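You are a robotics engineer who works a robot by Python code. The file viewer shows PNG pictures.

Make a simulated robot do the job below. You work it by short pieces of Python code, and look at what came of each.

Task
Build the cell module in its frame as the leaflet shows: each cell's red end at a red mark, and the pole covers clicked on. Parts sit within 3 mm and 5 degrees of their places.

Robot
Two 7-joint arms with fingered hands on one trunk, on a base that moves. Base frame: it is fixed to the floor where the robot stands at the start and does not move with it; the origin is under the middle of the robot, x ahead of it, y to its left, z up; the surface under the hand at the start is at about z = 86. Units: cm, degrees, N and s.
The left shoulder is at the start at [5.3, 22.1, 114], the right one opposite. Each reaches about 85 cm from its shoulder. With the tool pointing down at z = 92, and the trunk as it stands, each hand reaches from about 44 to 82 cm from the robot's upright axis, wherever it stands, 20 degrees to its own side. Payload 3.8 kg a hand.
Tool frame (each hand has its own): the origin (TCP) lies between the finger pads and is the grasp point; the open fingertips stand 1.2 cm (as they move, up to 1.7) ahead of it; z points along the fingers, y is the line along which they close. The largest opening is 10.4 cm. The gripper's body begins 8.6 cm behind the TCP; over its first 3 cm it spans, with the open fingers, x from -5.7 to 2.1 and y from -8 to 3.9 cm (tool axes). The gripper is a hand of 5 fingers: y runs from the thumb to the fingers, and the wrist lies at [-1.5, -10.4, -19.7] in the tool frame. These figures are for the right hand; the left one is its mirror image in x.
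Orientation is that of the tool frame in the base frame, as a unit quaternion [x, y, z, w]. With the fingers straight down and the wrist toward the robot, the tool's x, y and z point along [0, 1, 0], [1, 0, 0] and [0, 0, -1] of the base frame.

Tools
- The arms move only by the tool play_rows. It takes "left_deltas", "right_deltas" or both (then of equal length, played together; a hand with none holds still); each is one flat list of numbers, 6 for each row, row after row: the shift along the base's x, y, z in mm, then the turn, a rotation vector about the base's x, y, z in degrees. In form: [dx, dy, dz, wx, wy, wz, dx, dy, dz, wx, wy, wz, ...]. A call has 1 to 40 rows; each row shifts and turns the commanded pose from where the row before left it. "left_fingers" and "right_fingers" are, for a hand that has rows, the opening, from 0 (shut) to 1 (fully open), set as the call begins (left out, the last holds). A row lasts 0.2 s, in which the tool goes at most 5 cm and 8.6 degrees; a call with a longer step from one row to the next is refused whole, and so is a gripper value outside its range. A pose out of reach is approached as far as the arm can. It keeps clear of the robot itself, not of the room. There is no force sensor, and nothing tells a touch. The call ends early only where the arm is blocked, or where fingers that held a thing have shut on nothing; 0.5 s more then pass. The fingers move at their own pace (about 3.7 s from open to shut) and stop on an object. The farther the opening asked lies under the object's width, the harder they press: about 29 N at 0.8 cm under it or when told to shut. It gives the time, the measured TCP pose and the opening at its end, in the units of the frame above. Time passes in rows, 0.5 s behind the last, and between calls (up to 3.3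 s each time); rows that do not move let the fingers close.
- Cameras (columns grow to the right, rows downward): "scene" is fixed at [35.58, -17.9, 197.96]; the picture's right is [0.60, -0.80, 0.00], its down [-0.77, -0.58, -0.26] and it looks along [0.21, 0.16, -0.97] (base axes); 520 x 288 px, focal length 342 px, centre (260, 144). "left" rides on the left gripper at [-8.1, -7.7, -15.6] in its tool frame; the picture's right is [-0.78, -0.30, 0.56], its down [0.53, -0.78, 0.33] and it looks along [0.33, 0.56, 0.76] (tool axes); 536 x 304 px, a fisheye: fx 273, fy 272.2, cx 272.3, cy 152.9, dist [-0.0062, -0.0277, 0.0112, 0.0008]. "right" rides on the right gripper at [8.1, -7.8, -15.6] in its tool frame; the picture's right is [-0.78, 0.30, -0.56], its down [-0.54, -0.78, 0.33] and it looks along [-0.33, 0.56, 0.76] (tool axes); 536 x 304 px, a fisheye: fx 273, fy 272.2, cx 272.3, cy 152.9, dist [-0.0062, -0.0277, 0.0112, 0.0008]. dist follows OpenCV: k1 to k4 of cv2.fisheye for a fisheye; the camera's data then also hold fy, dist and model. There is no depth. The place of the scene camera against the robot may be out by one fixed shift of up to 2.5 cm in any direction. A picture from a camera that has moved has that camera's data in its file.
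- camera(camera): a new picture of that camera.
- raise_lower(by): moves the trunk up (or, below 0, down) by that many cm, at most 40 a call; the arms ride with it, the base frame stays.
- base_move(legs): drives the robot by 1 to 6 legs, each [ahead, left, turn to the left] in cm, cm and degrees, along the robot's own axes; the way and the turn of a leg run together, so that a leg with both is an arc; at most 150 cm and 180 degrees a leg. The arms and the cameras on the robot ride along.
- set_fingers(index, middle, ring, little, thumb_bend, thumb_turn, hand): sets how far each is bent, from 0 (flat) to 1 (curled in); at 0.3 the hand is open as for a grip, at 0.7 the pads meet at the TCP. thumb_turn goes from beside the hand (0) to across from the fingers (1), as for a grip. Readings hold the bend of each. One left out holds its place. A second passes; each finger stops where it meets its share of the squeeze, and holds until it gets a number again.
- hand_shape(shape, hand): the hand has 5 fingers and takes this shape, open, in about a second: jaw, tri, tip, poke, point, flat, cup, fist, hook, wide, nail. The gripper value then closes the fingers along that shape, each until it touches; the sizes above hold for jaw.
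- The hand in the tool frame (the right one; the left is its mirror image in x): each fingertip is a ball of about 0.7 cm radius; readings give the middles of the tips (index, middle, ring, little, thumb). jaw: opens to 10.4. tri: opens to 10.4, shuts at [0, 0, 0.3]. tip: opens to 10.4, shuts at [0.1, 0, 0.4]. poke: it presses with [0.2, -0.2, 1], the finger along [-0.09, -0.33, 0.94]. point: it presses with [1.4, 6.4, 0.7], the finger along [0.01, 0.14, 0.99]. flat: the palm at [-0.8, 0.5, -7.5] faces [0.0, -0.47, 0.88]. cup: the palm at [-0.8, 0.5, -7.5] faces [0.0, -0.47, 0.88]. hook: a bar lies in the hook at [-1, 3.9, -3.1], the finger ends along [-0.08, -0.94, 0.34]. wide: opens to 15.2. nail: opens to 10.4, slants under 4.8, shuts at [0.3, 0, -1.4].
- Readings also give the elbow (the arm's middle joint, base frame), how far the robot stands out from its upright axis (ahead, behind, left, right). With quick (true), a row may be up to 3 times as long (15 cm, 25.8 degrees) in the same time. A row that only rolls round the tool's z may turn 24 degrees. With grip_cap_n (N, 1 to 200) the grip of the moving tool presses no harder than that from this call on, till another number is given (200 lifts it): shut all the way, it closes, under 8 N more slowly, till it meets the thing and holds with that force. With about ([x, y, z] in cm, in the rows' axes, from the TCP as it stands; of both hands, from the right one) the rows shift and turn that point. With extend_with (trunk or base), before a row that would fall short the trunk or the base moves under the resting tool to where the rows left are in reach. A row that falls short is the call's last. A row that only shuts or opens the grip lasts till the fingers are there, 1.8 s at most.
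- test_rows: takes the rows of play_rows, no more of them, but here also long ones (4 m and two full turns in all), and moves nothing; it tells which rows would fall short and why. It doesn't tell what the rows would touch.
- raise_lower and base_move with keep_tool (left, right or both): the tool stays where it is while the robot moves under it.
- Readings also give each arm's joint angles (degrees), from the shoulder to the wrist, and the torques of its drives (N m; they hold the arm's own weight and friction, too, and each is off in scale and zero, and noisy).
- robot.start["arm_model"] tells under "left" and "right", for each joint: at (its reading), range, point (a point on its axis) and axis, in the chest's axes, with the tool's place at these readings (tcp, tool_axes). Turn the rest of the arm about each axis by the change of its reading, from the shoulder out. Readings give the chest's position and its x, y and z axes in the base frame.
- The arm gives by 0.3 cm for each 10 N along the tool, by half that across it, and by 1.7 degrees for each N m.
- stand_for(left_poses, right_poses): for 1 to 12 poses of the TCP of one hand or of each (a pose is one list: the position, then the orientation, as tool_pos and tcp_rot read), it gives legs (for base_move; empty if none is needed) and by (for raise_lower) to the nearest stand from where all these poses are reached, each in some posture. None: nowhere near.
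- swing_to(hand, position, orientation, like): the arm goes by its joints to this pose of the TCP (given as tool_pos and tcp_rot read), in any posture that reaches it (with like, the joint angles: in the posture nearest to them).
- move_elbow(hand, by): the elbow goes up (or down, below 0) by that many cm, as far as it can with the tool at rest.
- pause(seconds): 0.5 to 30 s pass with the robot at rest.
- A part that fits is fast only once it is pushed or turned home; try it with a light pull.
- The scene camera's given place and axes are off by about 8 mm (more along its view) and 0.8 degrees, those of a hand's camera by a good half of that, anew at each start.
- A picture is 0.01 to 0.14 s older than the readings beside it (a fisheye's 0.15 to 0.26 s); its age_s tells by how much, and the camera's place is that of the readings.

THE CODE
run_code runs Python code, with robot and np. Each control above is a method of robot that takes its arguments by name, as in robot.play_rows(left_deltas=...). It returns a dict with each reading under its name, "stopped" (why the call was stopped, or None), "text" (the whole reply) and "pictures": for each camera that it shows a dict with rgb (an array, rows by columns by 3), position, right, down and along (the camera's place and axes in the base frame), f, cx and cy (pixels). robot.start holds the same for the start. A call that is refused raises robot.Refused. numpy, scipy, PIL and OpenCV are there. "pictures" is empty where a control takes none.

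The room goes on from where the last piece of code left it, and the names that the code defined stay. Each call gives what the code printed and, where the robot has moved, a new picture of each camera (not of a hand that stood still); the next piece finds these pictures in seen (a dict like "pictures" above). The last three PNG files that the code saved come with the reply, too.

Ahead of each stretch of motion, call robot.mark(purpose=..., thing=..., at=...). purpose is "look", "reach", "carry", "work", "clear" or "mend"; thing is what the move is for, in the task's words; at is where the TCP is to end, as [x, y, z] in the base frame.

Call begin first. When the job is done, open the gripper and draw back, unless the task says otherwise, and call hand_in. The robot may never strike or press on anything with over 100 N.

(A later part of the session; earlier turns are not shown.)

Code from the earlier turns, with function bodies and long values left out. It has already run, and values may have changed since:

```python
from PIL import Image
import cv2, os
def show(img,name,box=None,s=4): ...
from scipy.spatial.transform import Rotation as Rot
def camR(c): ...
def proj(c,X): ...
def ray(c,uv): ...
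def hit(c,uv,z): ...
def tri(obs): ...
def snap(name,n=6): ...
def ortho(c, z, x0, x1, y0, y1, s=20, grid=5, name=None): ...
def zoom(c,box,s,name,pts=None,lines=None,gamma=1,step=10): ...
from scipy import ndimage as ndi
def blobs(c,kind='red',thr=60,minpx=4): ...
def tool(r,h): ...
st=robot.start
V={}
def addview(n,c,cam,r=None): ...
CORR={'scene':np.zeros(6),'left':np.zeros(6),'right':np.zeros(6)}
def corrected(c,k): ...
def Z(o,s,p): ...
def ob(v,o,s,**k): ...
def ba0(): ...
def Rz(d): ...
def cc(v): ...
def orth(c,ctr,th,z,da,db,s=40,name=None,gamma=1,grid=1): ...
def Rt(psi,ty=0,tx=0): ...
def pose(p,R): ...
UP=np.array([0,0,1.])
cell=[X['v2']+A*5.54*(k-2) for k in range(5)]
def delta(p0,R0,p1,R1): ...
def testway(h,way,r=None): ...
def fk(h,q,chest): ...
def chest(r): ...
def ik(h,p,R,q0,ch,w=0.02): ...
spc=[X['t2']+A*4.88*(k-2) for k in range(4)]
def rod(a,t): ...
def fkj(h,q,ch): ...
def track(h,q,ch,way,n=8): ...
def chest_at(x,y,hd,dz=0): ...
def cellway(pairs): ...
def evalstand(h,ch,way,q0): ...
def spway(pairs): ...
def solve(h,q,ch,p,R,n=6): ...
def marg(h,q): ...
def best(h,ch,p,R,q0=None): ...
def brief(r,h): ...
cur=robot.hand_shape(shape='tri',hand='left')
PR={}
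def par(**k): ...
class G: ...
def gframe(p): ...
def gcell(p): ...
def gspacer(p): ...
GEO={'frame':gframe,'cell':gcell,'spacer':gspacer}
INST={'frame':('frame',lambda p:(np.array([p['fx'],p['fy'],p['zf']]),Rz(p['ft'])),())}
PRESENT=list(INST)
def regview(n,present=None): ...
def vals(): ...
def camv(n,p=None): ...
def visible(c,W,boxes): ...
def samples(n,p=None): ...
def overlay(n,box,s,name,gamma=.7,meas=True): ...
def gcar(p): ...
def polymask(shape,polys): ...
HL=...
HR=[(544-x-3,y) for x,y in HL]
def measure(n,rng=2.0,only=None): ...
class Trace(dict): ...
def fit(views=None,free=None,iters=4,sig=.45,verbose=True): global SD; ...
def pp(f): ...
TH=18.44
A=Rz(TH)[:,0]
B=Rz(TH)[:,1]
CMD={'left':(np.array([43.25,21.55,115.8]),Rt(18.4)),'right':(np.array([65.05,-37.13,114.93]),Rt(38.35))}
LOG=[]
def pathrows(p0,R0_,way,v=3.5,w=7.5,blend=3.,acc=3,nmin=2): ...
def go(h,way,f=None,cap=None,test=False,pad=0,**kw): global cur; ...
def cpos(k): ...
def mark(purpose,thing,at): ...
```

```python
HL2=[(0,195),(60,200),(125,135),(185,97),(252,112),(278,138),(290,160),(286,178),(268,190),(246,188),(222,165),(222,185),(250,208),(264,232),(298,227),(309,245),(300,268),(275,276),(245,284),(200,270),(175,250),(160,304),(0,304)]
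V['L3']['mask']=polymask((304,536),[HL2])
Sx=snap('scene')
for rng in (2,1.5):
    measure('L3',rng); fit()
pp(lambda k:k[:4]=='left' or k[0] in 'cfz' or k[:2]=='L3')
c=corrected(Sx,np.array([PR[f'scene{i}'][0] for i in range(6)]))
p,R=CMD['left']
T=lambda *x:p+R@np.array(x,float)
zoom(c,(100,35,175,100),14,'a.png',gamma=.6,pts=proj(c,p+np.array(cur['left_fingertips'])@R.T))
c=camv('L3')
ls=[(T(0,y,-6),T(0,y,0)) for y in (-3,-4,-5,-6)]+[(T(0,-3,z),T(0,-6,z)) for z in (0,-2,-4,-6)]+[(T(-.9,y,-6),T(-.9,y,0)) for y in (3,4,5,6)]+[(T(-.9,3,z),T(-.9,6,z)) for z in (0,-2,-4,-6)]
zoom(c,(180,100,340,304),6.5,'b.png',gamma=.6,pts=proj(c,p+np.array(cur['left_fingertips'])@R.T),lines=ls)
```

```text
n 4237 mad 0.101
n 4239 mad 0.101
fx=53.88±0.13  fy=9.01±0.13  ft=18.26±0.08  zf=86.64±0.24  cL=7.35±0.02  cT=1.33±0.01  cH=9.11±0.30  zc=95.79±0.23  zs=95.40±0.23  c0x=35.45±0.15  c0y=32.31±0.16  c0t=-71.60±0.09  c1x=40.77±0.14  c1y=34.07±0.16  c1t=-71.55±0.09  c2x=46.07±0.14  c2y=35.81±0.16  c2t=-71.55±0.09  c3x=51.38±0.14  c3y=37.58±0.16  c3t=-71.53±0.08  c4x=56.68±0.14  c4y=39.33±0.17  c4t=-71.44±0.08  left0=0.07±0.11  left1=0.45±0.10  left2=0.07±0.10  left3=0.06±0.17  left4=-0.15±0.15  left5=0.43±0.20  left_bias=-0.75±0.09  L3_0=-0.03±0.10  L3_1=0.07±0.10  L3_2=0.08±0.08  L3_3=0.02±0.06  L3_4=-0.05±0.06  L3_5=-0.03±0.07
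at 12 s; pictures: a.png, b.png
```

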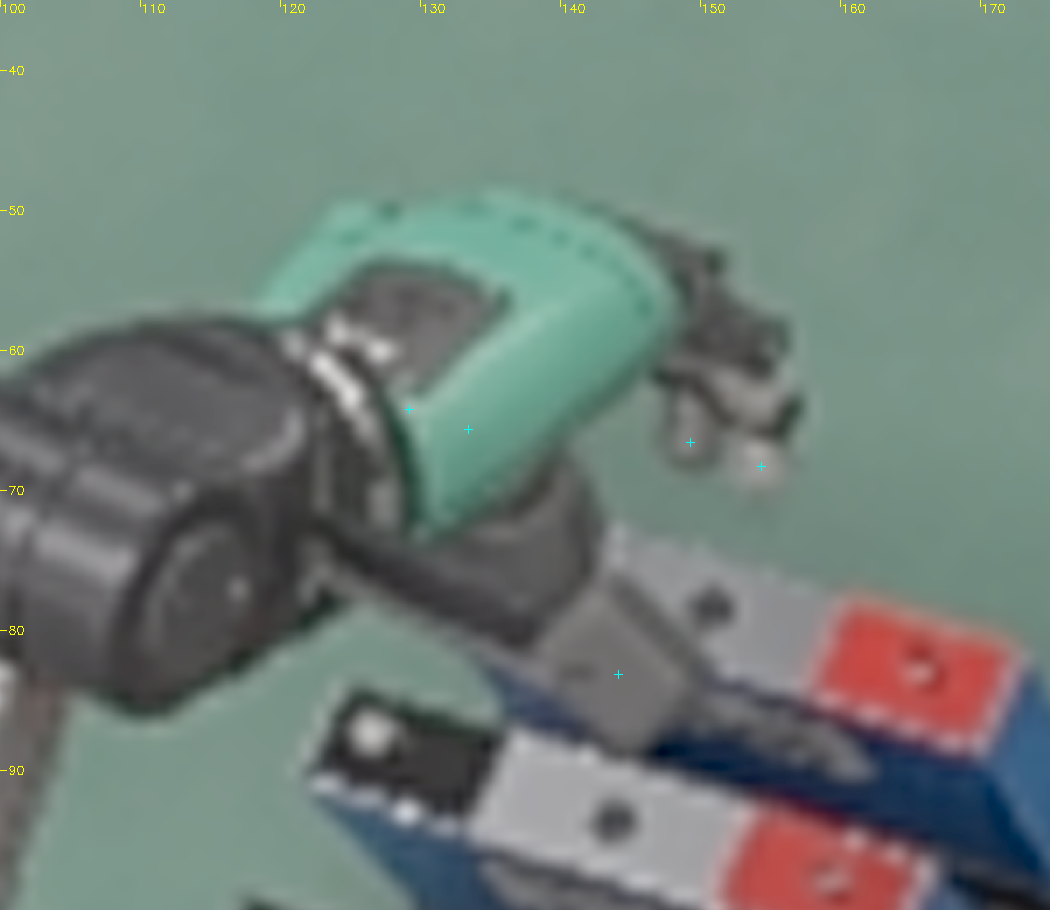

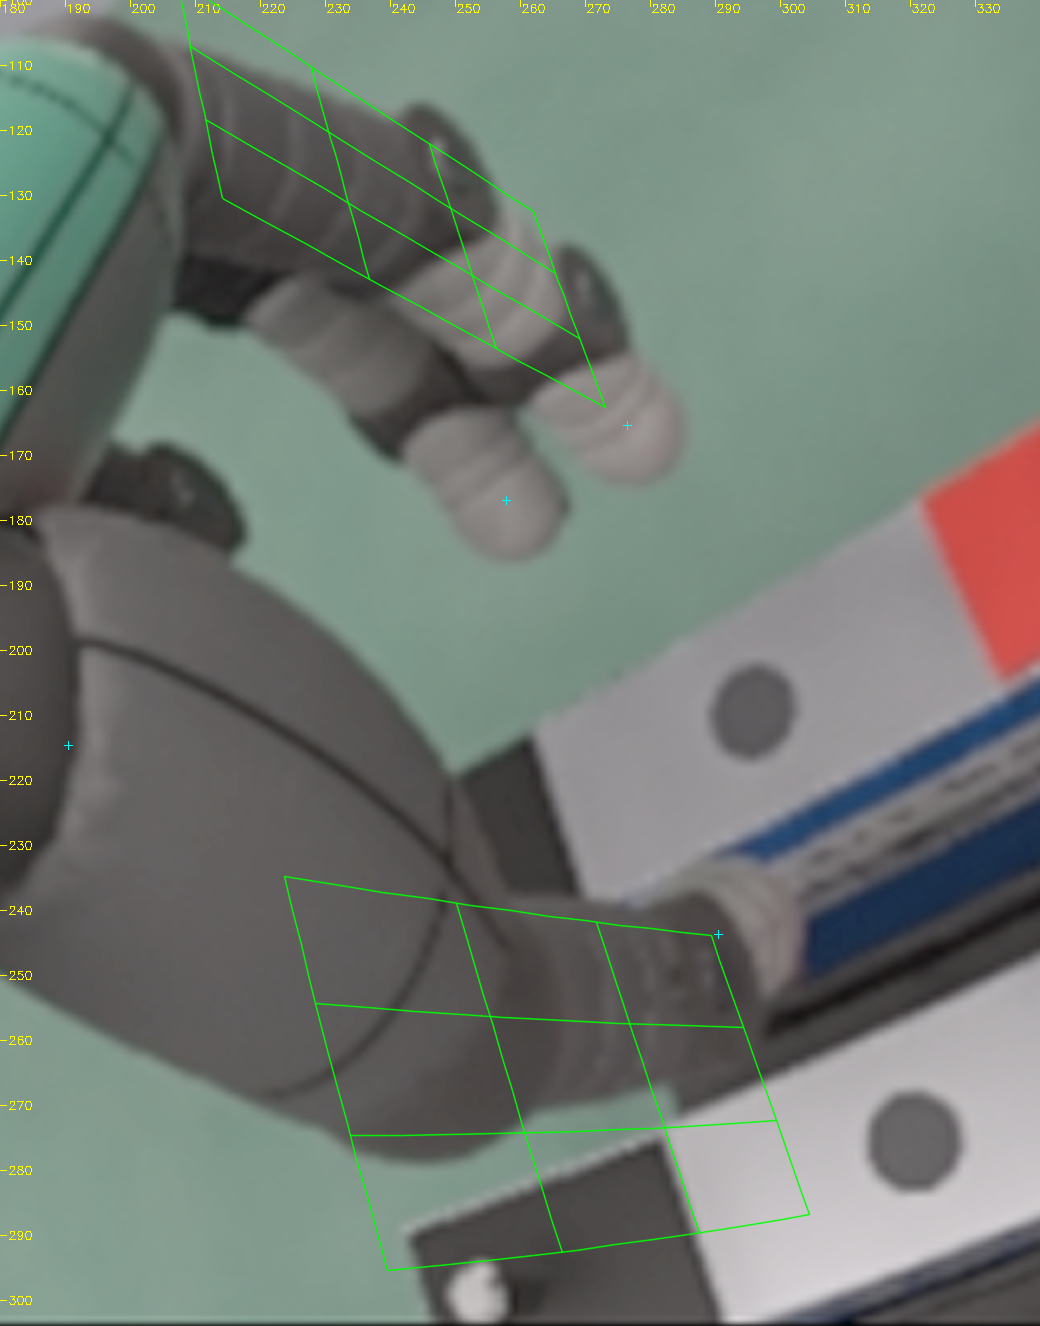

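```python
TH=18.35;A=Rz(TH)[:,0];B=Rz(TH)[:,1]
g=cpos(4)-UP*.6
go('left',[(g,Rt(TH),1.2)],f=.345)
go('left',[],f=0,cap=25)
def shot(h,n,inst=None,poly=None):
    addview(n,snap(h,4),h,cur);regview(n,inst); V[n]['cmd']=CMD.get(h)
    V[n]['mask']=polymask(V[n]['c']['rgb'].shape,poly or [])
HL3=[(0,195),(60,200),(125,135),(185,97),(252,112),(278,138),(291,165),(288,188),(270,200),(246,196),(222,175),(222,185),(250,208),(262,222),(294,216),(305,235),(298,262),(275,272),(245,284),(200,270),(175,250),(160,304),(0,304)]
shot('left','L4',poly=[HL3])
overlay('L4',(180,90,480,304),4.5,'a.png');
```

```text
6 rows t 13.4 stop None pos [56.53 39.4  95.17] err abz [-0.12  0.12 -0.02] rot [0.   0.   0.04] w 3.4 
  q [66.9, 48.2, -34.5, 70.5, 54.6, -72.9, 6.4] tq [19.69, 2.7, 5.66, 4.53, 0.18, 0.64, 0.04] 
  tips [[-0.83, 2.48, 0.55], [0.89, 2.49, 0.41], [-0.05, -2.56, 0.29]] {"left joints allow a turn about the tool's z of": [50.0, -100.0]}
1 rows t 14.7 stop None pos [56.56 39.42 95.14] err abz [-0.08  0.13 -0.05] rot [0.   0.   0.13] w 1.82 
  q [66.8, 48.2, -34.5, 70.5, 54.5, -72.8, 6.5] tq [20.44, 2.94, 5.46, 4.98, 0.29, 0.27, 0.05] 
  tips [[-1.05, 1.74, 0.43], [0.93, 1.7, 0.43], [0.03, -1.94, 0.3]] {"left joints allow a turn about the tool's z of": [50.0, -100.0]}
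at 15 s; pictures: scene, left, a.png
```

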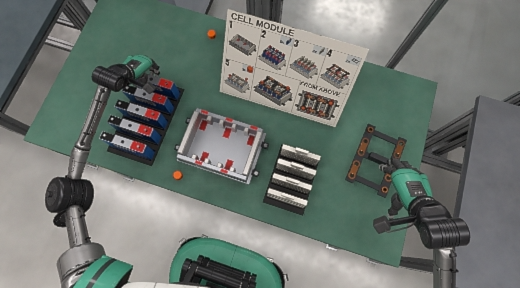

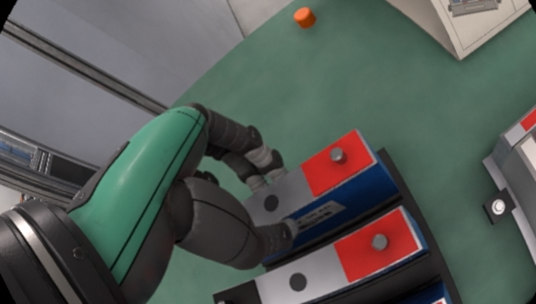

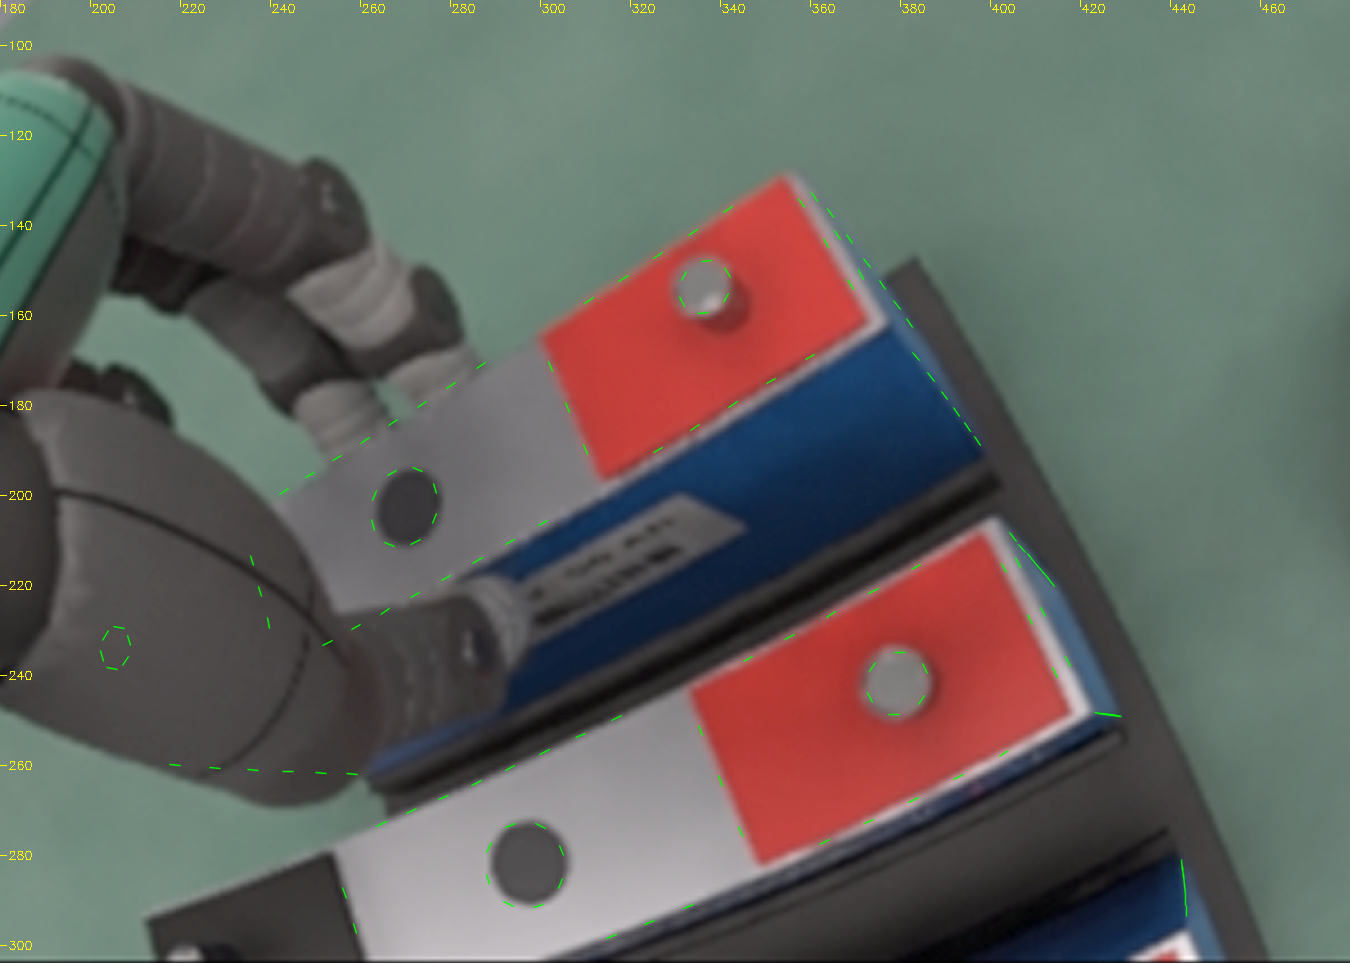

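```python
def sync(h,da=0,db=0,dz=0): CMD[h]=(CMD[h][0]+da*A+db*B+dz*UP,CMD[h][1])
sync('left',-.07,.12,-.02)
def fpos(a,b,z): return np.array([PR['fx'][0],PR['fy'][0],PR['zf'][0]])+Rz(PR['ft'][0])@np.array([a,b,z],float)
def spos(j): return fpos(0,PR['pitch'][0]*(2-j),PR['cH'][0])
mark('carry','first cell',spos(4)-UP*.6)
go('left',[(CMD['left'][0]+UP*3,Rt(TH),1.0)])
def held(name,kind,n,t0,R0_,sg=(2,2,2,.4,.4,.4),skip=()):
    # a thing in the hand in view n; pose = tool (as corrected for that view) * (t0,R0_) * small change
    h=V[n]['cam']; pt,Rtl=tool(V[n]['r'],h); c0=corrected(V[n]['c'],np.zeros(6))
    for i in range(6): PR[f'{name}_{i}']=[0,0,sg[i]]
    def inh(p): return t0+np.array([p[f'{name}_{i}'] for i in (3,4,5)]),Rot.from_rotvec(np.radians([p[f'{name}_{i}'] for i in range(3)])).as_matrix()@R0_
    def f(p):
        tp,tR=toolv(n,p); t,R=inh(p); return tp+tR@t,tR@R
    INST[name]=(kind,f,skip); INH[name]=inh; V[n]['inst'].append(name)
def toolv(n,p=None):
    p=p or vals(); h=V[n]['cam']; pt,Rtl=tool(V[n]['r'],h); c0=corrected(V[n]['c'],np.zeros(6))
    c1=corrected(V[n]['c'],np.array([p[f'{n}_{i}'] for i in range(6)])); M=camR(c1).T@camR(c0)
    return c1['position']+M@(pt-c0['position']),M@Rtl
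INH={}
PRESENT.remove('c4')
V['L4']['inst'].remove('c4')
RC=Rt(TH).T@Rz(TH-90); TC=np.array([0,0,-.62])
held('h4a','cell','L4',TC,RC,skip=('bot',))
shot('left','L5',poly=[HL3]); held('h4b','cell','L5',TC,RC)
PR['pr'][0]=.4
for rng in (3,2,1.5):
    for n in ('L4','L5'): measure(n,rng)
    fit(iters=3)
pp(lambda k:k[:4]=='left' or k[0] in 'fz' or k[:2] in('L4','L5','h4','cH','cL','cT'))
overlay('L5',(180,90,480,304),4.5,'a.png');
```

```text
5 rows t 16.9 stop None pos [56.45 39.31 98.01] err abz [-0.15 -0.06 -0.16] rot [-0.03  0.16  0.04] w 1.7 
  q [70.3, 47.8, -34.1, 70.4, 54.5, -76.6, 6.3] tq [26.39, 2.59, 6.94, 6.65, 0.1, 1.3, 0.16] 
  tips [[-0.89, 1.72, 0.5], [0.85, 1.78, 0.4], [0.01, -1.88, 0.27]] {"left joints allow a turn about the tool's z of": [50.0, -100.0]}
n 4451 mad 0.102
n 4455 mad 0.102
n 4454 mad 0.102
fx=53.86±0.12  fy=9.03±0.11  ft=18.28±0.07  zf=86.59±0.19  cL=7.36±0.02  cT=1.33±0.01  cH=9.22±0.27  zc=95.76±0.18  zs=95.37±0.18  left0=0.04±0.09  left1=0.48±0.09  left2=0.12±0.08  left3=0.01±0.14  left4=-0.10±0.13  left5=0.38±0.16  left_bias=-0.80±0.08  L4_0=-0.03±0.10  L4_1=-0.01±0.09  L4_2=0.06±0.07  L4_3=-0.05±0.04  L4_4=-0.02±0.05  L4_5=-0.06±0.05  h4a_0=-1.42±0.99  h4a_1=0.06±0.24  h4a_2=-0.51±0.25  h4a_3=-0.04±0.13  h4a_4=0.08±0.12  h4a_5=0.10±0.18  L5_0=-0.04±0.10  L5_1=0.06±0.09  L5_2=0.01±0.07  L5_3=-0.03±0.04  L5_4=-0.00±0.05  L5_5=-0.02±0.05  h4b_0=-0.29±0.48  h4b_1=-0.08±0.20  h4b_2=-0.77±0.25  h4b_3=0.00±0.13  h4b_4=0.17±0.12  h4b_5=-0.04±0.18
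at 17 s; pictures: scene, left, a.png
```

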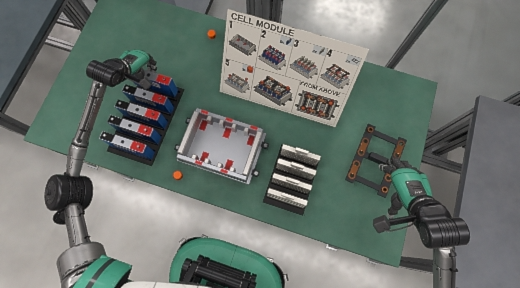

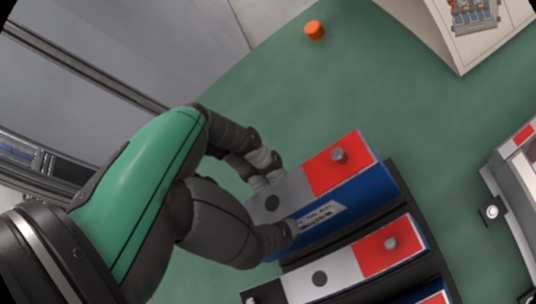

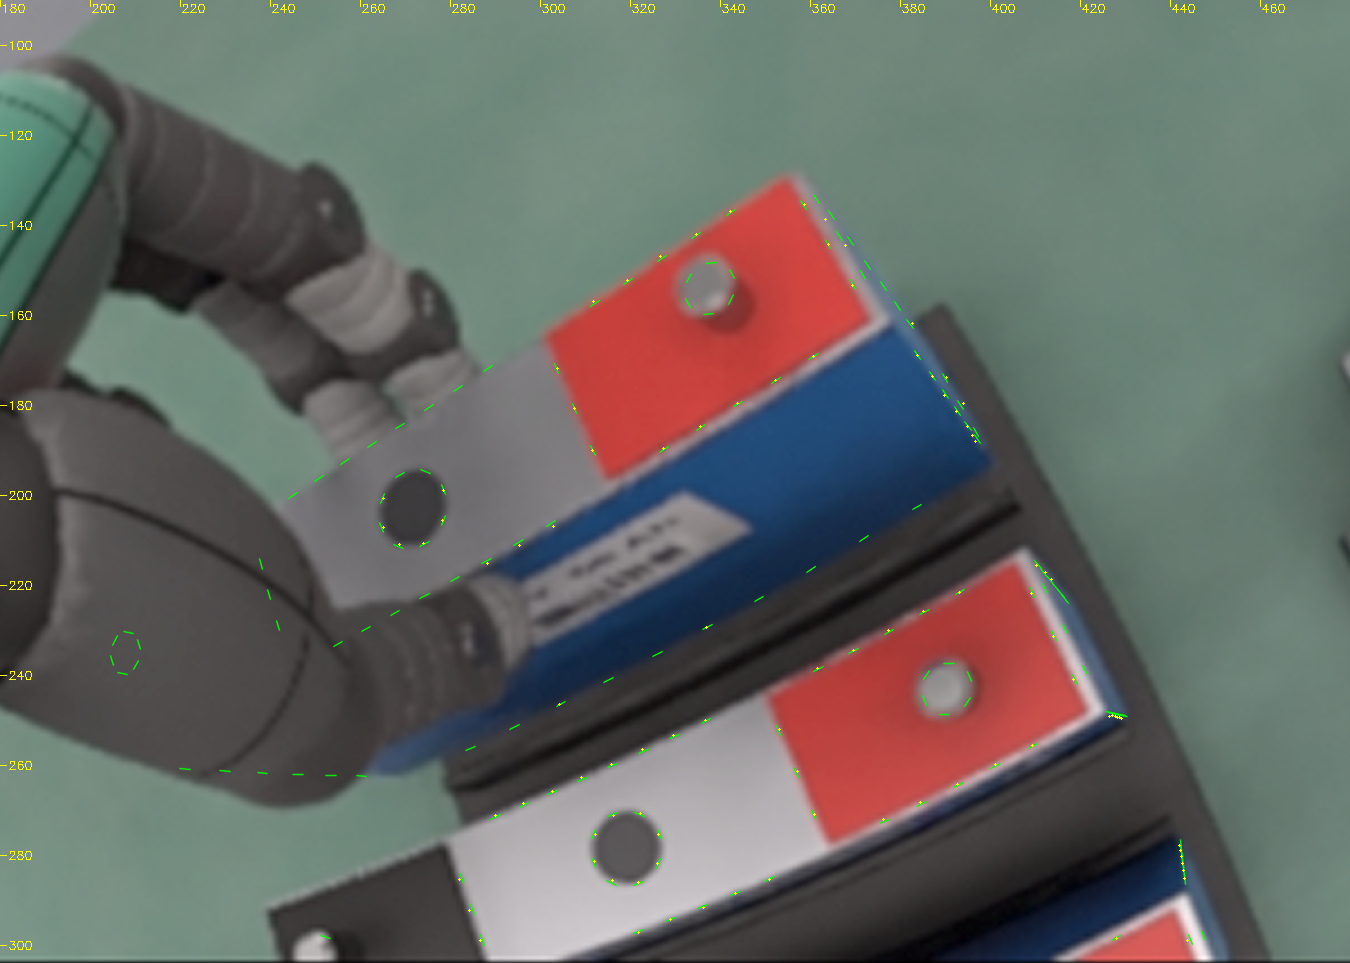

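```python
par(rz=(.04,.04),band=(.1,.05),cH=(9.15,.08))
def gcell(p):
    g=G(); L,T,H=p['cL'],p['cT'],p['cH']
    for s in (1,-1):
        g.line((-2.6,s*T,0),(2.6,s*T,0),'top+' if s>0 else 'top-',8)
        g.line((-L,s*T,-p['band']),(L,s*T,-p['band']),'band',14,.04)
        g.line((-L,s*T,-H),(L,s*T,-H),'B_bot',16,.04); g.line((s*L,-T,-H),(s*L,T,-H),'B_bote',3,.25)
        for e in (1,-1): g.line((e*L,s*T,-1),(e*L,s*T,-H+.6),'vert+' if e>0 else 'vert-',7)
    g.rect(p['r0'],p['r1'],-p['rT'],p['rT'],p['rz'],'R_plate',5,3,.22)
    g.line((-p['r0'],-1,p['rz']),(-p['r0'],1,p['rz']),'blk',3,.22)
    g.circ(0,0,p['rz']/2,p['vr'],'vent')
    g.bx(-L,L,-T,T,-H,0)
    for s in (1,-1):
        g.bx(s*p['pa']-.4,s*p['pa']+.4,-.4,.4,0,p['ph']); g.circ(s*p['pa'],0,p['ph'],p['pr'],'x_post',6)
    return g.done()
GEO['cell']=gcell
for i in INST:
    if INST[i][0]=='cell' and 'bot' in INST[i][2]: INST[i]=(INST[i][0],INST[i][1],('B_bot','B_bote'))
_samples=samples
def samples(n,p=None):
    p=p or vals(); out=_samples(n,p); c=camv(n,p)
    for i in out:
        if INST[i][0]=='cell':
            t,R=INST[i][1](p); o=(c['position']-t)@R; drop=[]; sc=c['f']/(o[2]+9)*9/o[2]
            if o[1]>p['cT']: drop+=['top+']
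            if o[1]<-p['cT']: drop+=['top-']
            if (abs(o[1])-p['cT'])*sc<4: drop+=['band','B_bot']
            if (abs(o[0])-p['cL'])*sc<5: drop+=['B_bote']
            if -1<(o[0]-p['cL'])*sc<7: drop+=['vert+']
            if -1<(-o[0]-p['cL'])*sc<7: drop+=['vert-']
            k=~np.isin(out[i][3],drop); out[i]=tuple(x[k] for x in out[i])
    return out
def measure(n,rng=2.0,only=None):
    v=V[n]; img=v['c']['rgb'].astype(np.float32); out=dict(v.get('meas',{})) if only else {}
    offs=np.arange(-rng-1.5,rng+1.51,.25)
    for i,(ix,uv,tg,lab) in samples(n).items():
        if only and i not in only: continue
        out.pop(i,None)
        if not len(ix): continue
        nr=np.c_[-tg[:,1],tg[:,0]]
        prof=0
        for dt in (-.7,0,.7):
            Q=(uv[:,None]+tg[:,None]*dt+nr[:,None]*offs[None,:,None]).astype(np.float32)
            prof=prof+cv2.remap(img,Q[...,0].copy(),Q[...,1].copy(),cv2.INTER_CUBIC)/3
        K=[]
        for k in range(len(ix)):
            if lab[k].startswith('x_') or v['mask'][int(uv[k,1]),int(uv[k,0])]: continue
            pr=prof[k]; thr=10
            if lab[k][:2]=='R_': f=(pr[:,0]-pr[:,1])[:,None]
            elif lab[k][:2]=='C_': f=(pr[:,0]-pr[:,2])[:,None]
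            elif lab[k][:2]=='B_': f=(pr[:,2]-.5*pr[:,0]-.5*pr[:,1])[:,None]; thr=4
            else: f=pr
            gm=np.linalg.norm(ndi.gaussian_filter1d(f,1.5,axis=0,order=1,mode='nearest'),axis=1)*4
            pk=[j for j in range(4,len(offs)-4) if gm[j]>=gm[j-1] and gm[j]>gm[j+1] and abs(offs[j])<=rng and gm[j]>thr]
            if not pk: continue
            j=max(pk,key=lambda j:gm[j]*np.exp(-.5*(offs[j]/rng)**2))
            if gm[j]<.6*gm.max(): continue
            w=np.clip(gm[j-4:j+5]-.6*gm[j],0,None); o=(w*offs[j-4:j+5]).sum()/w.sum()
            l0,l1=pr[j-4].mean(),pr[j+4].mean()
            K.append((ix[k],*(uv[k]+nr[k]*o),*nr[k],(l1-l0)/(l1+l0+1)))
        if K:
            K=np.array(K); out[i]=(K[:,0].astype(int),K[:,1:3],K[:,3:5],K[:,5])
    v['meas']=out
PR['h4b_0']=[-3,0,4]
for n in V: measure(n,1.5)
for rng in (3,2,1.5):
    for n in ('L4','L5'): measure(n,rng)
    fit(iters=3)
pp(lambda k:k[:4]=='left' or k[0] in 'fzr' or k[:2] in('L4','L5','h4','cH','cL','cT','ba'))
overlay('L5',(180,90,480,304),4.5,'a.png');
```

```text
n 4458 mad 0.098
n 4461 mad 0.098
n 4464 mad 0.099
fx=53.81±0.12  fy=8.98±0.11  ft=18.44±0.08  zf=86.64±0.19  ribh=0.68±0.10  riba=6.05±0.20  cL=7.37±0.02  cT=1.33±0.01  cH=9.15±0.08  r0=2.97±0.01  r1=7.18±0.02  rT=1.26±0.00  zc=95.66±0.18  zs=95.43±0.18  left0=0.15±0.10  left1=0.40±0.10  left2=0.24±0.09  left3=0.00±0.14  left4=-0.06±0.13  left5=0.33±0.16  left_bias=-0.73±0.08  right0=0.37±0.10  right1=-0.20±0.09  right2=-0.07±0.09  right3=0.20±0.15  right4=0.24±0.13  right5=-0.51±0.17  right_bias=-0.21±0.07  L4_0=-0.02±0.11  L4_1=-0.02±0.09  L4_2=0.02±0.07  L4_3=-0.04±0.04  L4_4=-0.02±0.05  L4_5=-0.08±0.05  h4a_0=-0.68±1.06  h4a_1=-0.14±0.95  h4a_2=0.05±0.46  h4a_3=-0.05±0.13  h4a_4=0.01±0.13  h4a_5=0.16±0.18  L5_0=-0.01±0.10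  L5_1=0.02±0.09  L5_2=-0.04±0.07  L5_3=-0.03±0.04  L5_4=-0.00±0.05  L5_5=-0.01±0.05  h4b_0=0.18±0.21  h4b_1=-0.35±0.20  h4b_2=-0.11±0.20  h4b_3=-0.00±0.13  h4b_4=0.12±0.12  h4b_5=0.04±0.18  rz=0.12±0.02  band=0.08±0.03
at 17 s; pictures: a.png
```

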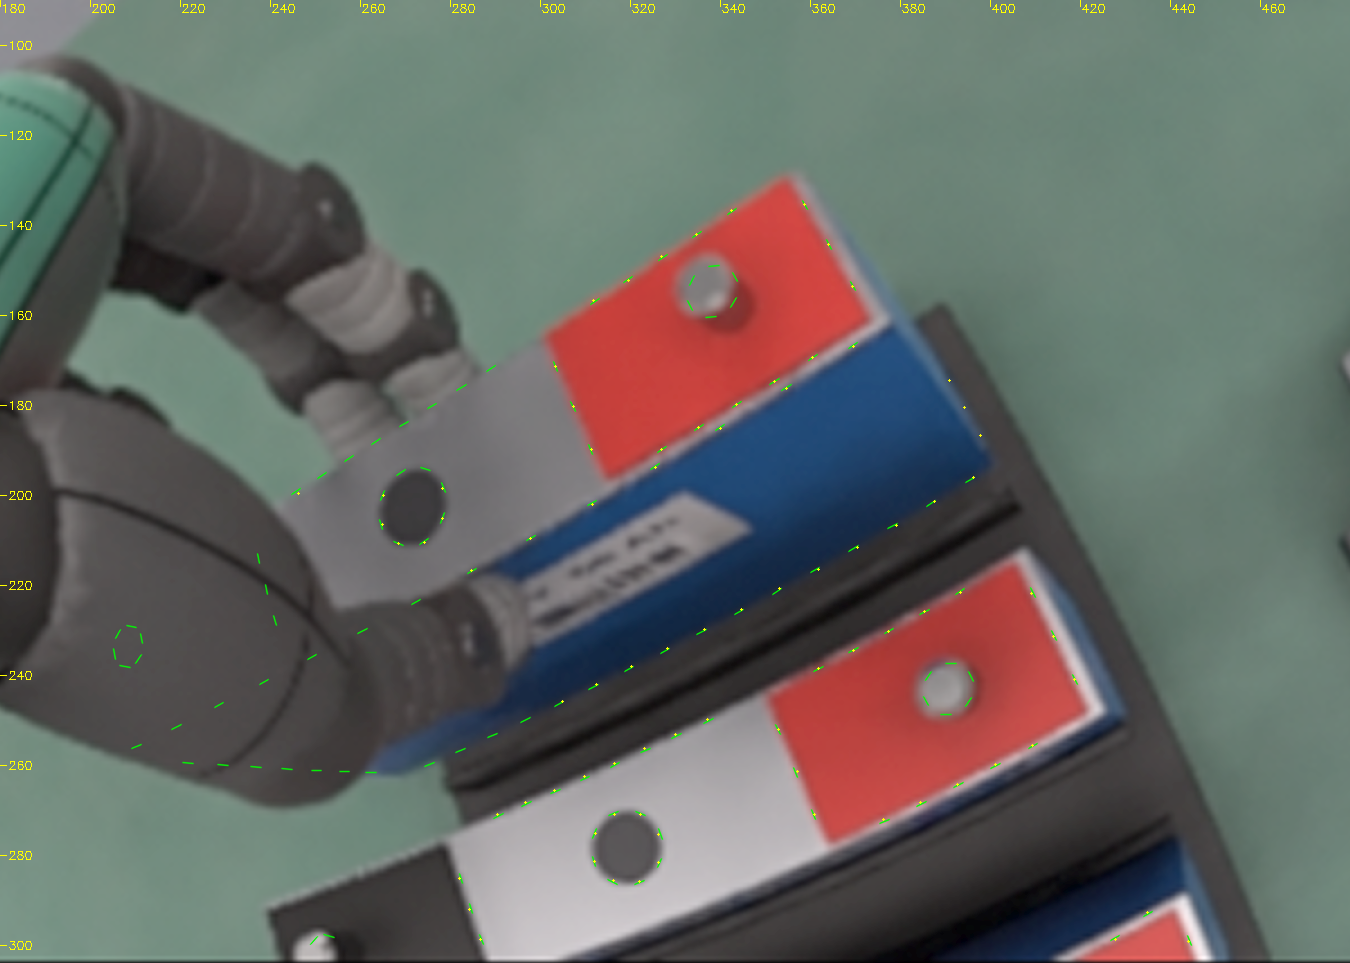

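```python
TH=18.44;A=Rz(TH)[:,0];B=Rz(TH)[:,1]
def at_z(p,z): return np.r_[p[:2],z]
p=CMD['left'][0]
go('left',[(at_z(p,106.3),Rt(TH),2),(at_z(spos(4),106),Rt(TH+90),3),(at_z(spos(4),103),Rt(TH+90),1.5)],w=6.5)
shot('left','L6',poly=[HL3]); 
def inhand(name): return INH[name](vals())
held('h4c','cell','L6',*inhand('h4b'))
overlay('L6',(180,60,536,304),3.9,'a.png');
```

```text
22 rows t 21.8 stop None pos [ 56.56   0.8  102.93] err abz [ 0.02 -0.05 -0.07] rot [ 0.13 -0.09 -0.02] w 1.69 
  q [125.0, -1.3, -115.1, 63.1, 103.7, -112.2, 143.0] tq [25.01, 1.89, 4.97, -5.18, -0.65, -1.52, 0.09] 
  tips [[-0.89, 1.72, 0.5], [0.85, 1.78, 0.4], [0.01, -1.88, 0.27]] {"left joints allow a turn about the tool's z of": [240.0, -30.0]}
at 22 s; pictures: scene, left, a.png
```

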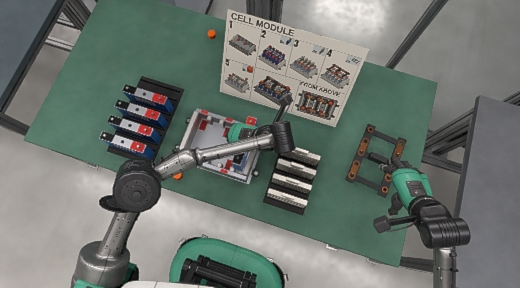

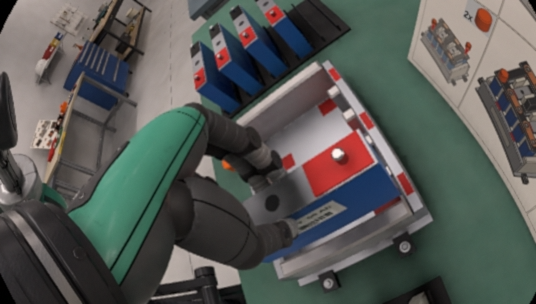

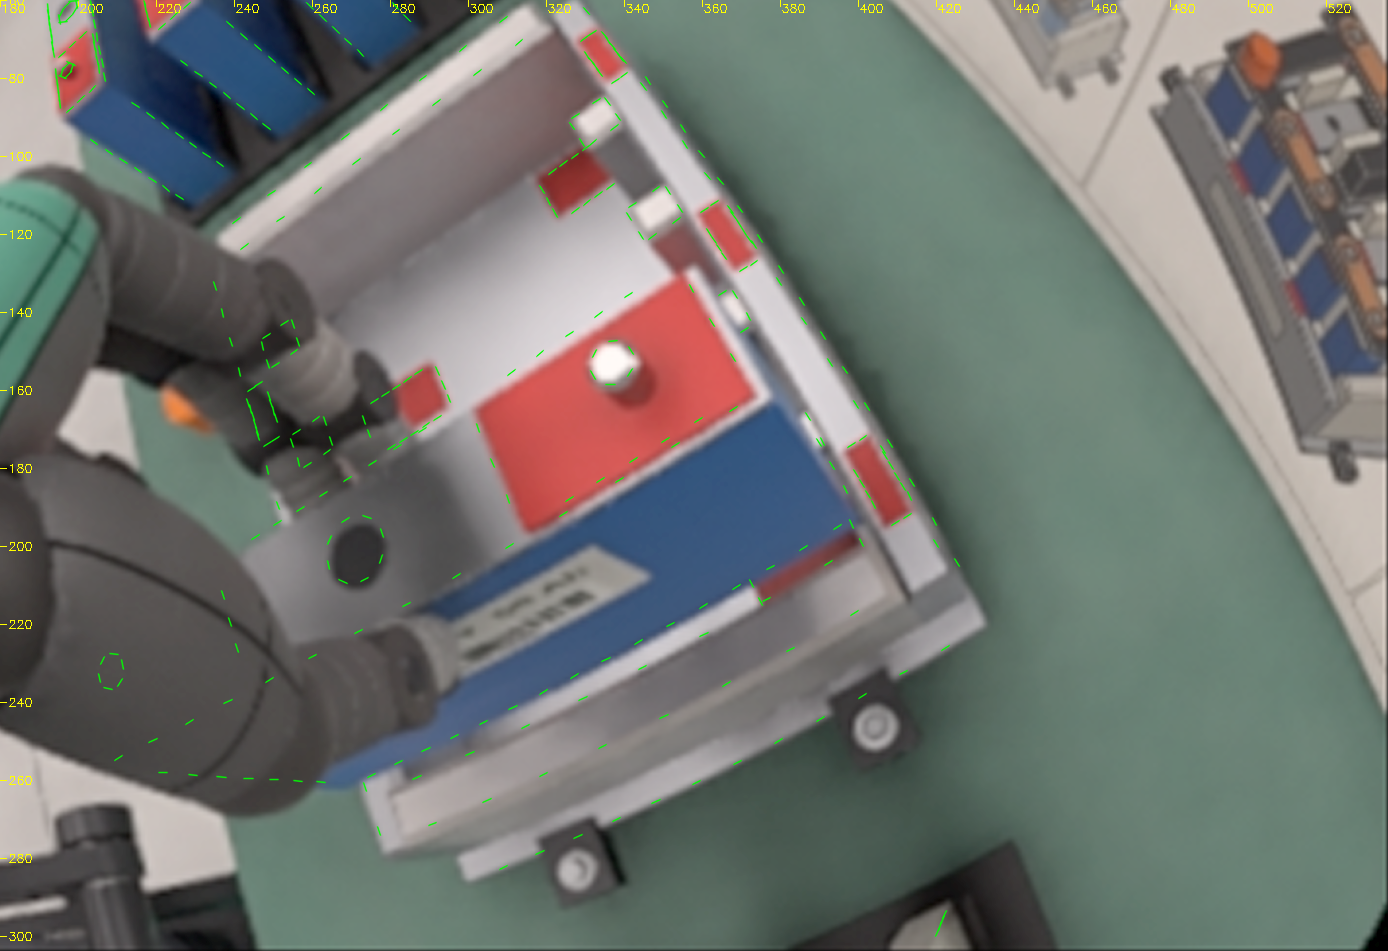

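```python
def rel(name,H=None):
    p=vals(); t,R=INST[name][1](p); ft,fR=INST['frame'][1](p)
    H=H or p['cH']
    top=fR.T@(t-ft); bot=fR.T@(t-R[:,2]*H-ft); M=fR.T@R
    yaw=(np.degrees(np.arctan2(M[1,0],M[0,0]))+45)%90-45
    print(name,'top',top,'bottom',bot,'yaw %.2f'%yaw)
    return top,bot,yaw
PR['he'][0]=6.7
for rng in (2.5,1.5):
    measure('L6',rng); fit(iters=3)
pp(lambda k:k[:4]=='left' or k[0] in 'fz' or k[:2] in('L6','cH','cL','cT') or k[:3]=='h4c' or k=='pitch')
rel('h4c')
shot('right','R6',PRESENT+['h4c'],poly=[HR,[(0,0),(28,0),(0,48)]])
overlay('L6',(260,60,440,290),5,'a.png');overlay('R6',(0,0,180,130),7,'b.png');
```

```text
n 4842 mad 0.102
n 4830 mad 0.102
fx=53.81±0.06  fy=8.91±0.06  ft=18.45±0.07  zf=86.65±0.17  pitch=4.29±0.01  cL=7.37±0.02  cT=1.33±0.01  cH=9.15±0.08  zc=95.68±0.17  zs=95.43±0.17  left0=0.23±0.08  left1=0.44±0.08  left2=0.21±0.07  left3=0.08±0.11  left4=-0.10±0.09  left5=0.30±0.13  left_bias=-0.75±0.07  L6_0=0.11±0.08  L6_1=0.02±0.08  L6_2=-0.04±0.07  L6_3=0.06±0.07  L6_4=0.00±0.07  L6_5=0.06±0.06  h4c_0=0.57±0.24  h4c_1=0.99±1.00  h4c_2=-0.00±0.42  h4c_3=-0.09±0.08  h4c_4=-0.09±0.07  h4c_5=0.01±0.17
h4c top [ 0.14 -8.55 16.77] bottom [ 0.04 -8.67  7.62] yaw 0.11
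at 22 s; pictures: a.png, b.png
```

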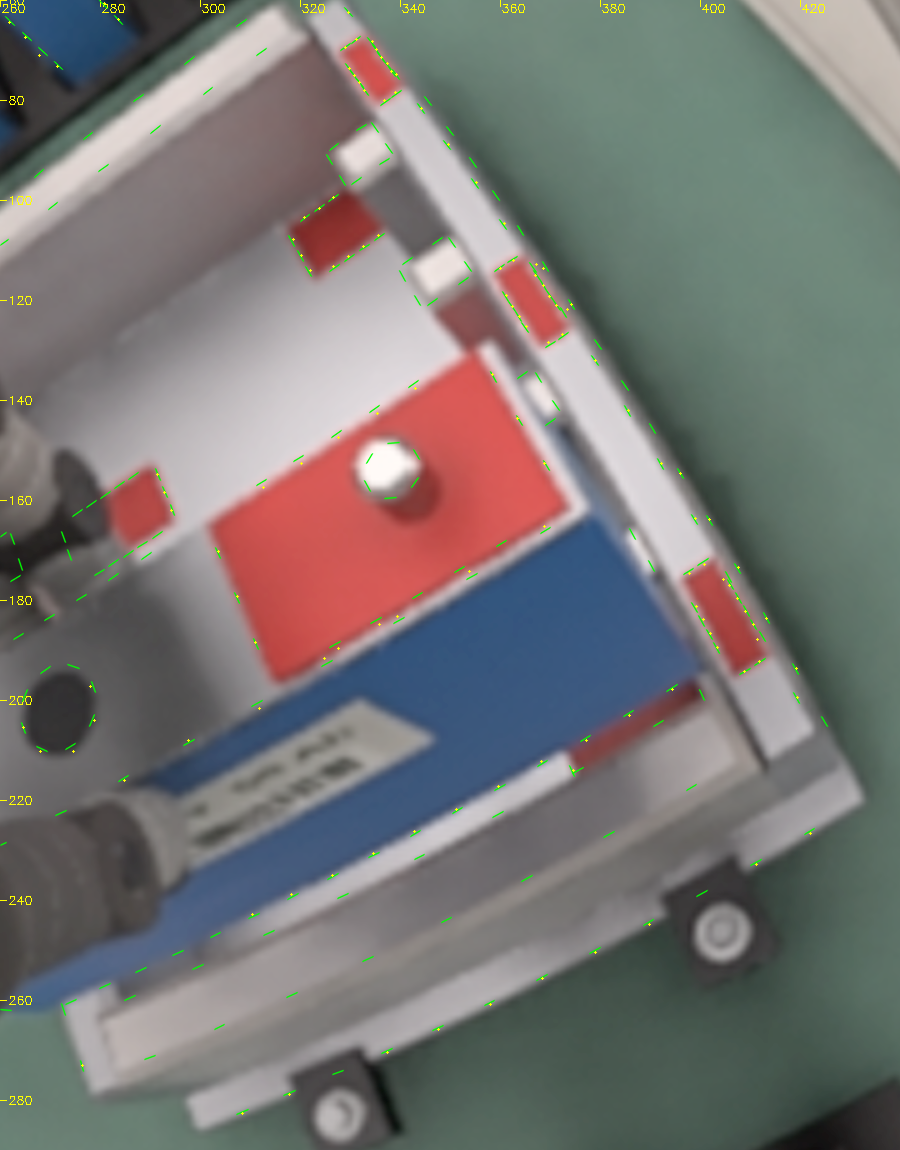

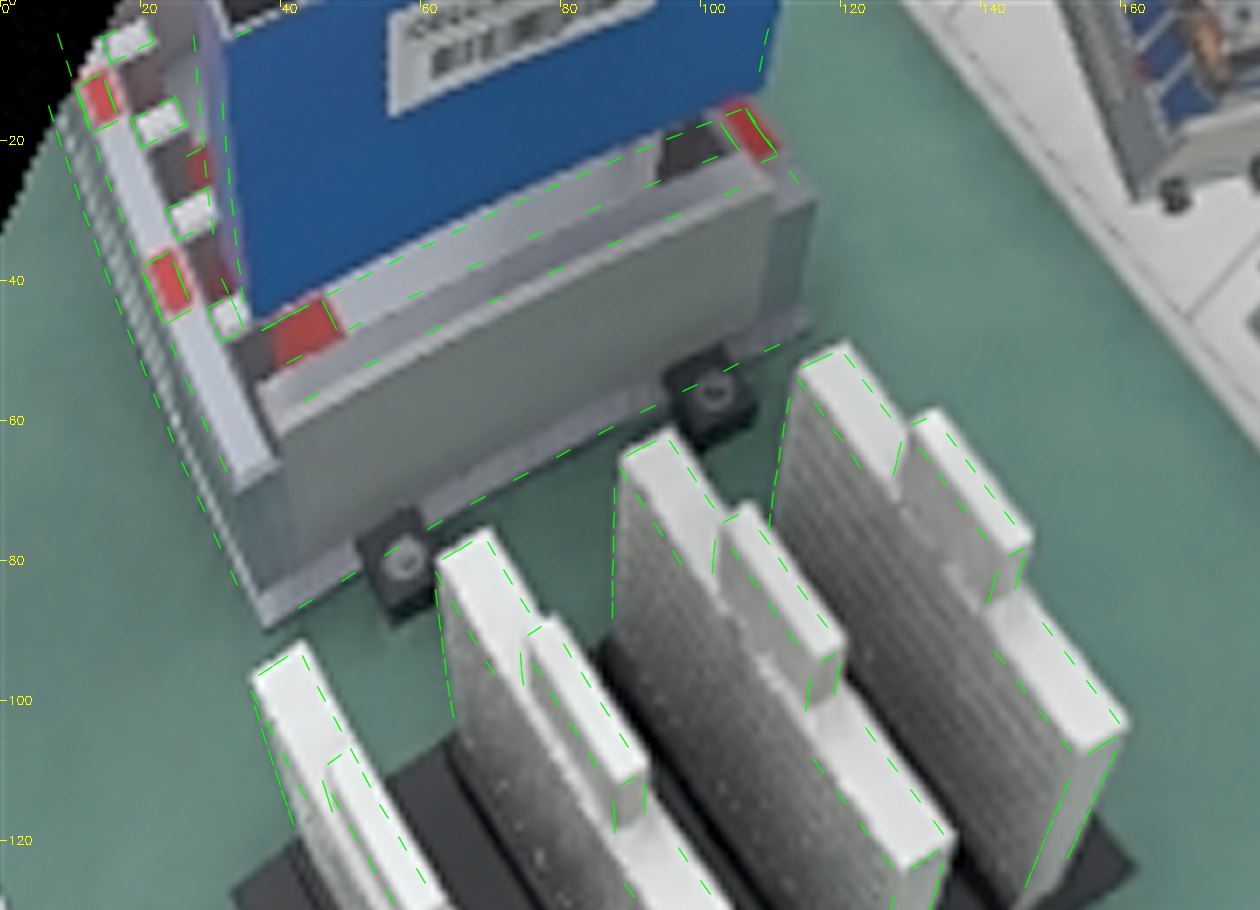

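```python
for rng in (3,2.5,1.5,1.5):
    measure('L6',min(rng,2));measure('R6',rng); fit(iters=3)
pp(lambda k:k[:4]=='left' or k[0] in 'fz' or k[:2] in('L6','R6','cH','cL','cT') or k[:3]=='h4c' or k=='pitch')
rel('h4c');print(inhand('h4c')[0],Rot.from_matrix(inhand('h4c')[1]@RC.T).as_rotvec(degrees=True))
overlay('L6',(260,60,440,290),5,'a.png');overlay('R6',(0,0,180,130),7,'b.png');
```

```text
n 5272 mad 0.105
n 5270 mad 0.104
n 5270 mad 0.104
n 5270 mad 0.104
fx=53.81±0.06  fy=8.92±0.06  ft=18.46±0.07  zf=86.62±0.17  pitch=4.29±0.01  cL=7.37±0.02  cT=1.33±0.01  cH=9.05±0.06  zc=95.66±0.17  zs=95.41±0.17  left0=0.25±0.08  left1=0.42±0.08  left2=0.20±0.07  left3=0.06±0.11  left4=-0.11±0.08  left5=0.32±0.13  left_bias=-0.74±0.07  L6_0=0.13±0.08  L6_1=-0.01±0.08  L6_2=-0.05±0.07  L6_3=0.04±0.07  L6_4=-0.02±0.07  L6_5=0.03±0.06  h4c_0=0.15±0.18  h4c_1=0.52±0.31  h4c_2=0.31±0.22  h4c_3=-0.10±0.07  h4c_4=-0.18±0.07  h4c_5=-0.04±0.16  R6_0=0.08±0.07  R6_1=0.03±0.07  R6_2=0.05±0.07  R6_3=-0.04±0.05  R6_4=0.05±0.05  R6_5=-0.01±0.05
h4c top [ 0.15 -8.64 16.88] bottom [ 0.13 -8.69  7.83] yaw -0.23
[-0.1  -0.05 -0.62] [0.33 0.18 0.21]
at 22 s; pictures: a.png, b.png
```

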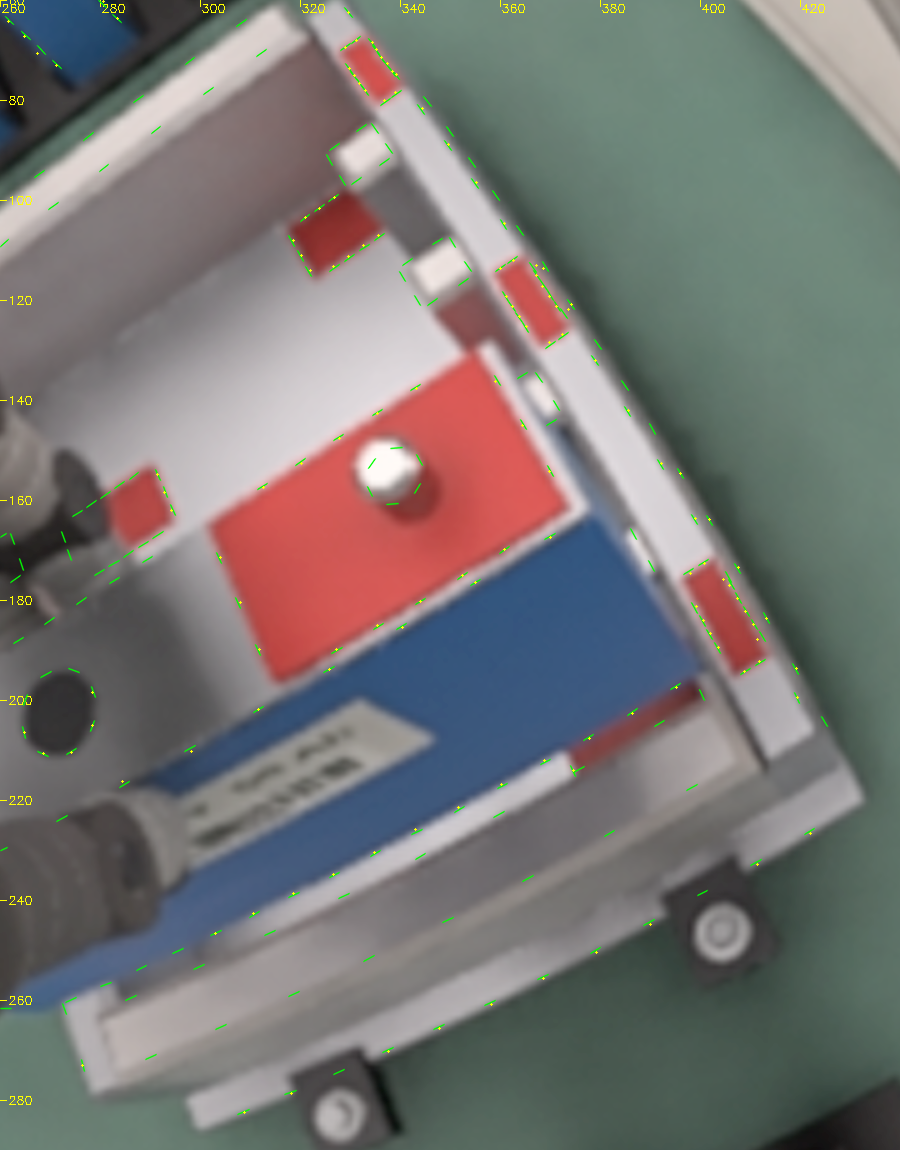

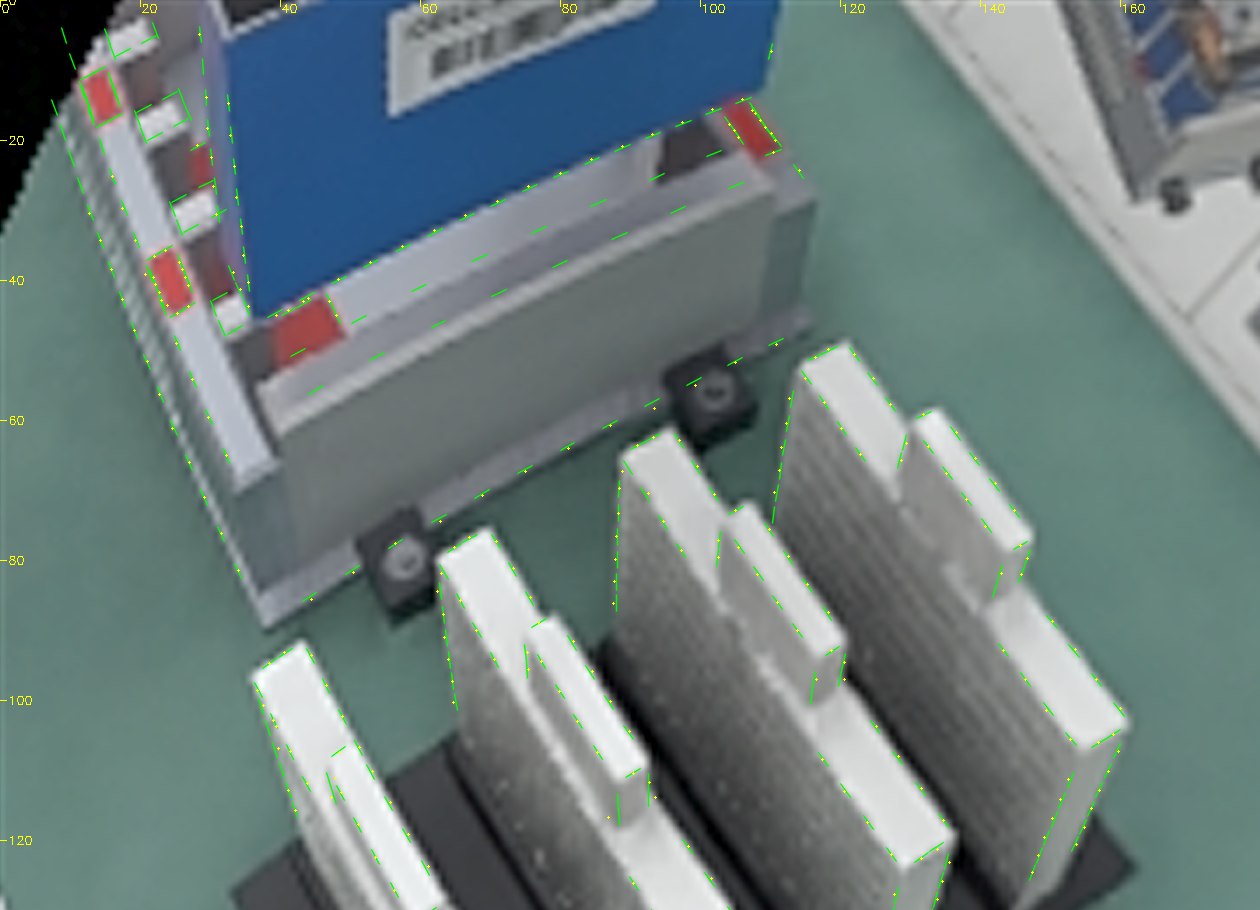

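```python
p=CMD['left'][0]-A*.13+B*.11; Rp=Rt(TH+90.15)
go('left',[(p-UP*.5,Rp,.5),(p-UP*3.8,Rp,.6)],acc=2)
shot('left','L7',poly=[HL3]); held('h4d','cell','L7',*inhand('h4c'),skip=('B_bot','B_bote'))
def quick(n,rngs=(3,2,1.5),extra=(),views=None):
    views=views or [n]
    new=[i for v in views for i in V[v]['inst'] if i in INH]
    for rng in rngs:
        for v in views: measure(v,rng)
        fit(views=views,free=lambda k:k.rsplit('_',1)[0] in views+new+list(extra),iters=3,verbose=False)
quick('L7');rel('h4d')
overlay('L7',(240,40,480,304),4.4,'a.png');
```

```text
8 rows t 23.7 stop None pos [56.31  0.92 99.22] err abz [-0.05  0.03  0.02] rot [ 0.24 -0.08 -0.17] w 1.69 
  q [121.7, -0.6, -115.8, 65.8, 102.2, -109.4, 146.2] tq [25.05, 0.77, 5.21, -5.09, -0.68, -1.48, 0.19] 
  tips [[-0.89, 1.72, 0.5], [0.85, 1.78, 0.4], [0.01, -1.88, 0.27]] {"left joints allow a turn about the tool's z of": [250.0, -40.0]}
h4d top [-0.04 -8.55 13.2 ] bottom [-0.   -8.34  4.15] yaw 1.01
at 24 s; pictures: scene, left, a.png
```

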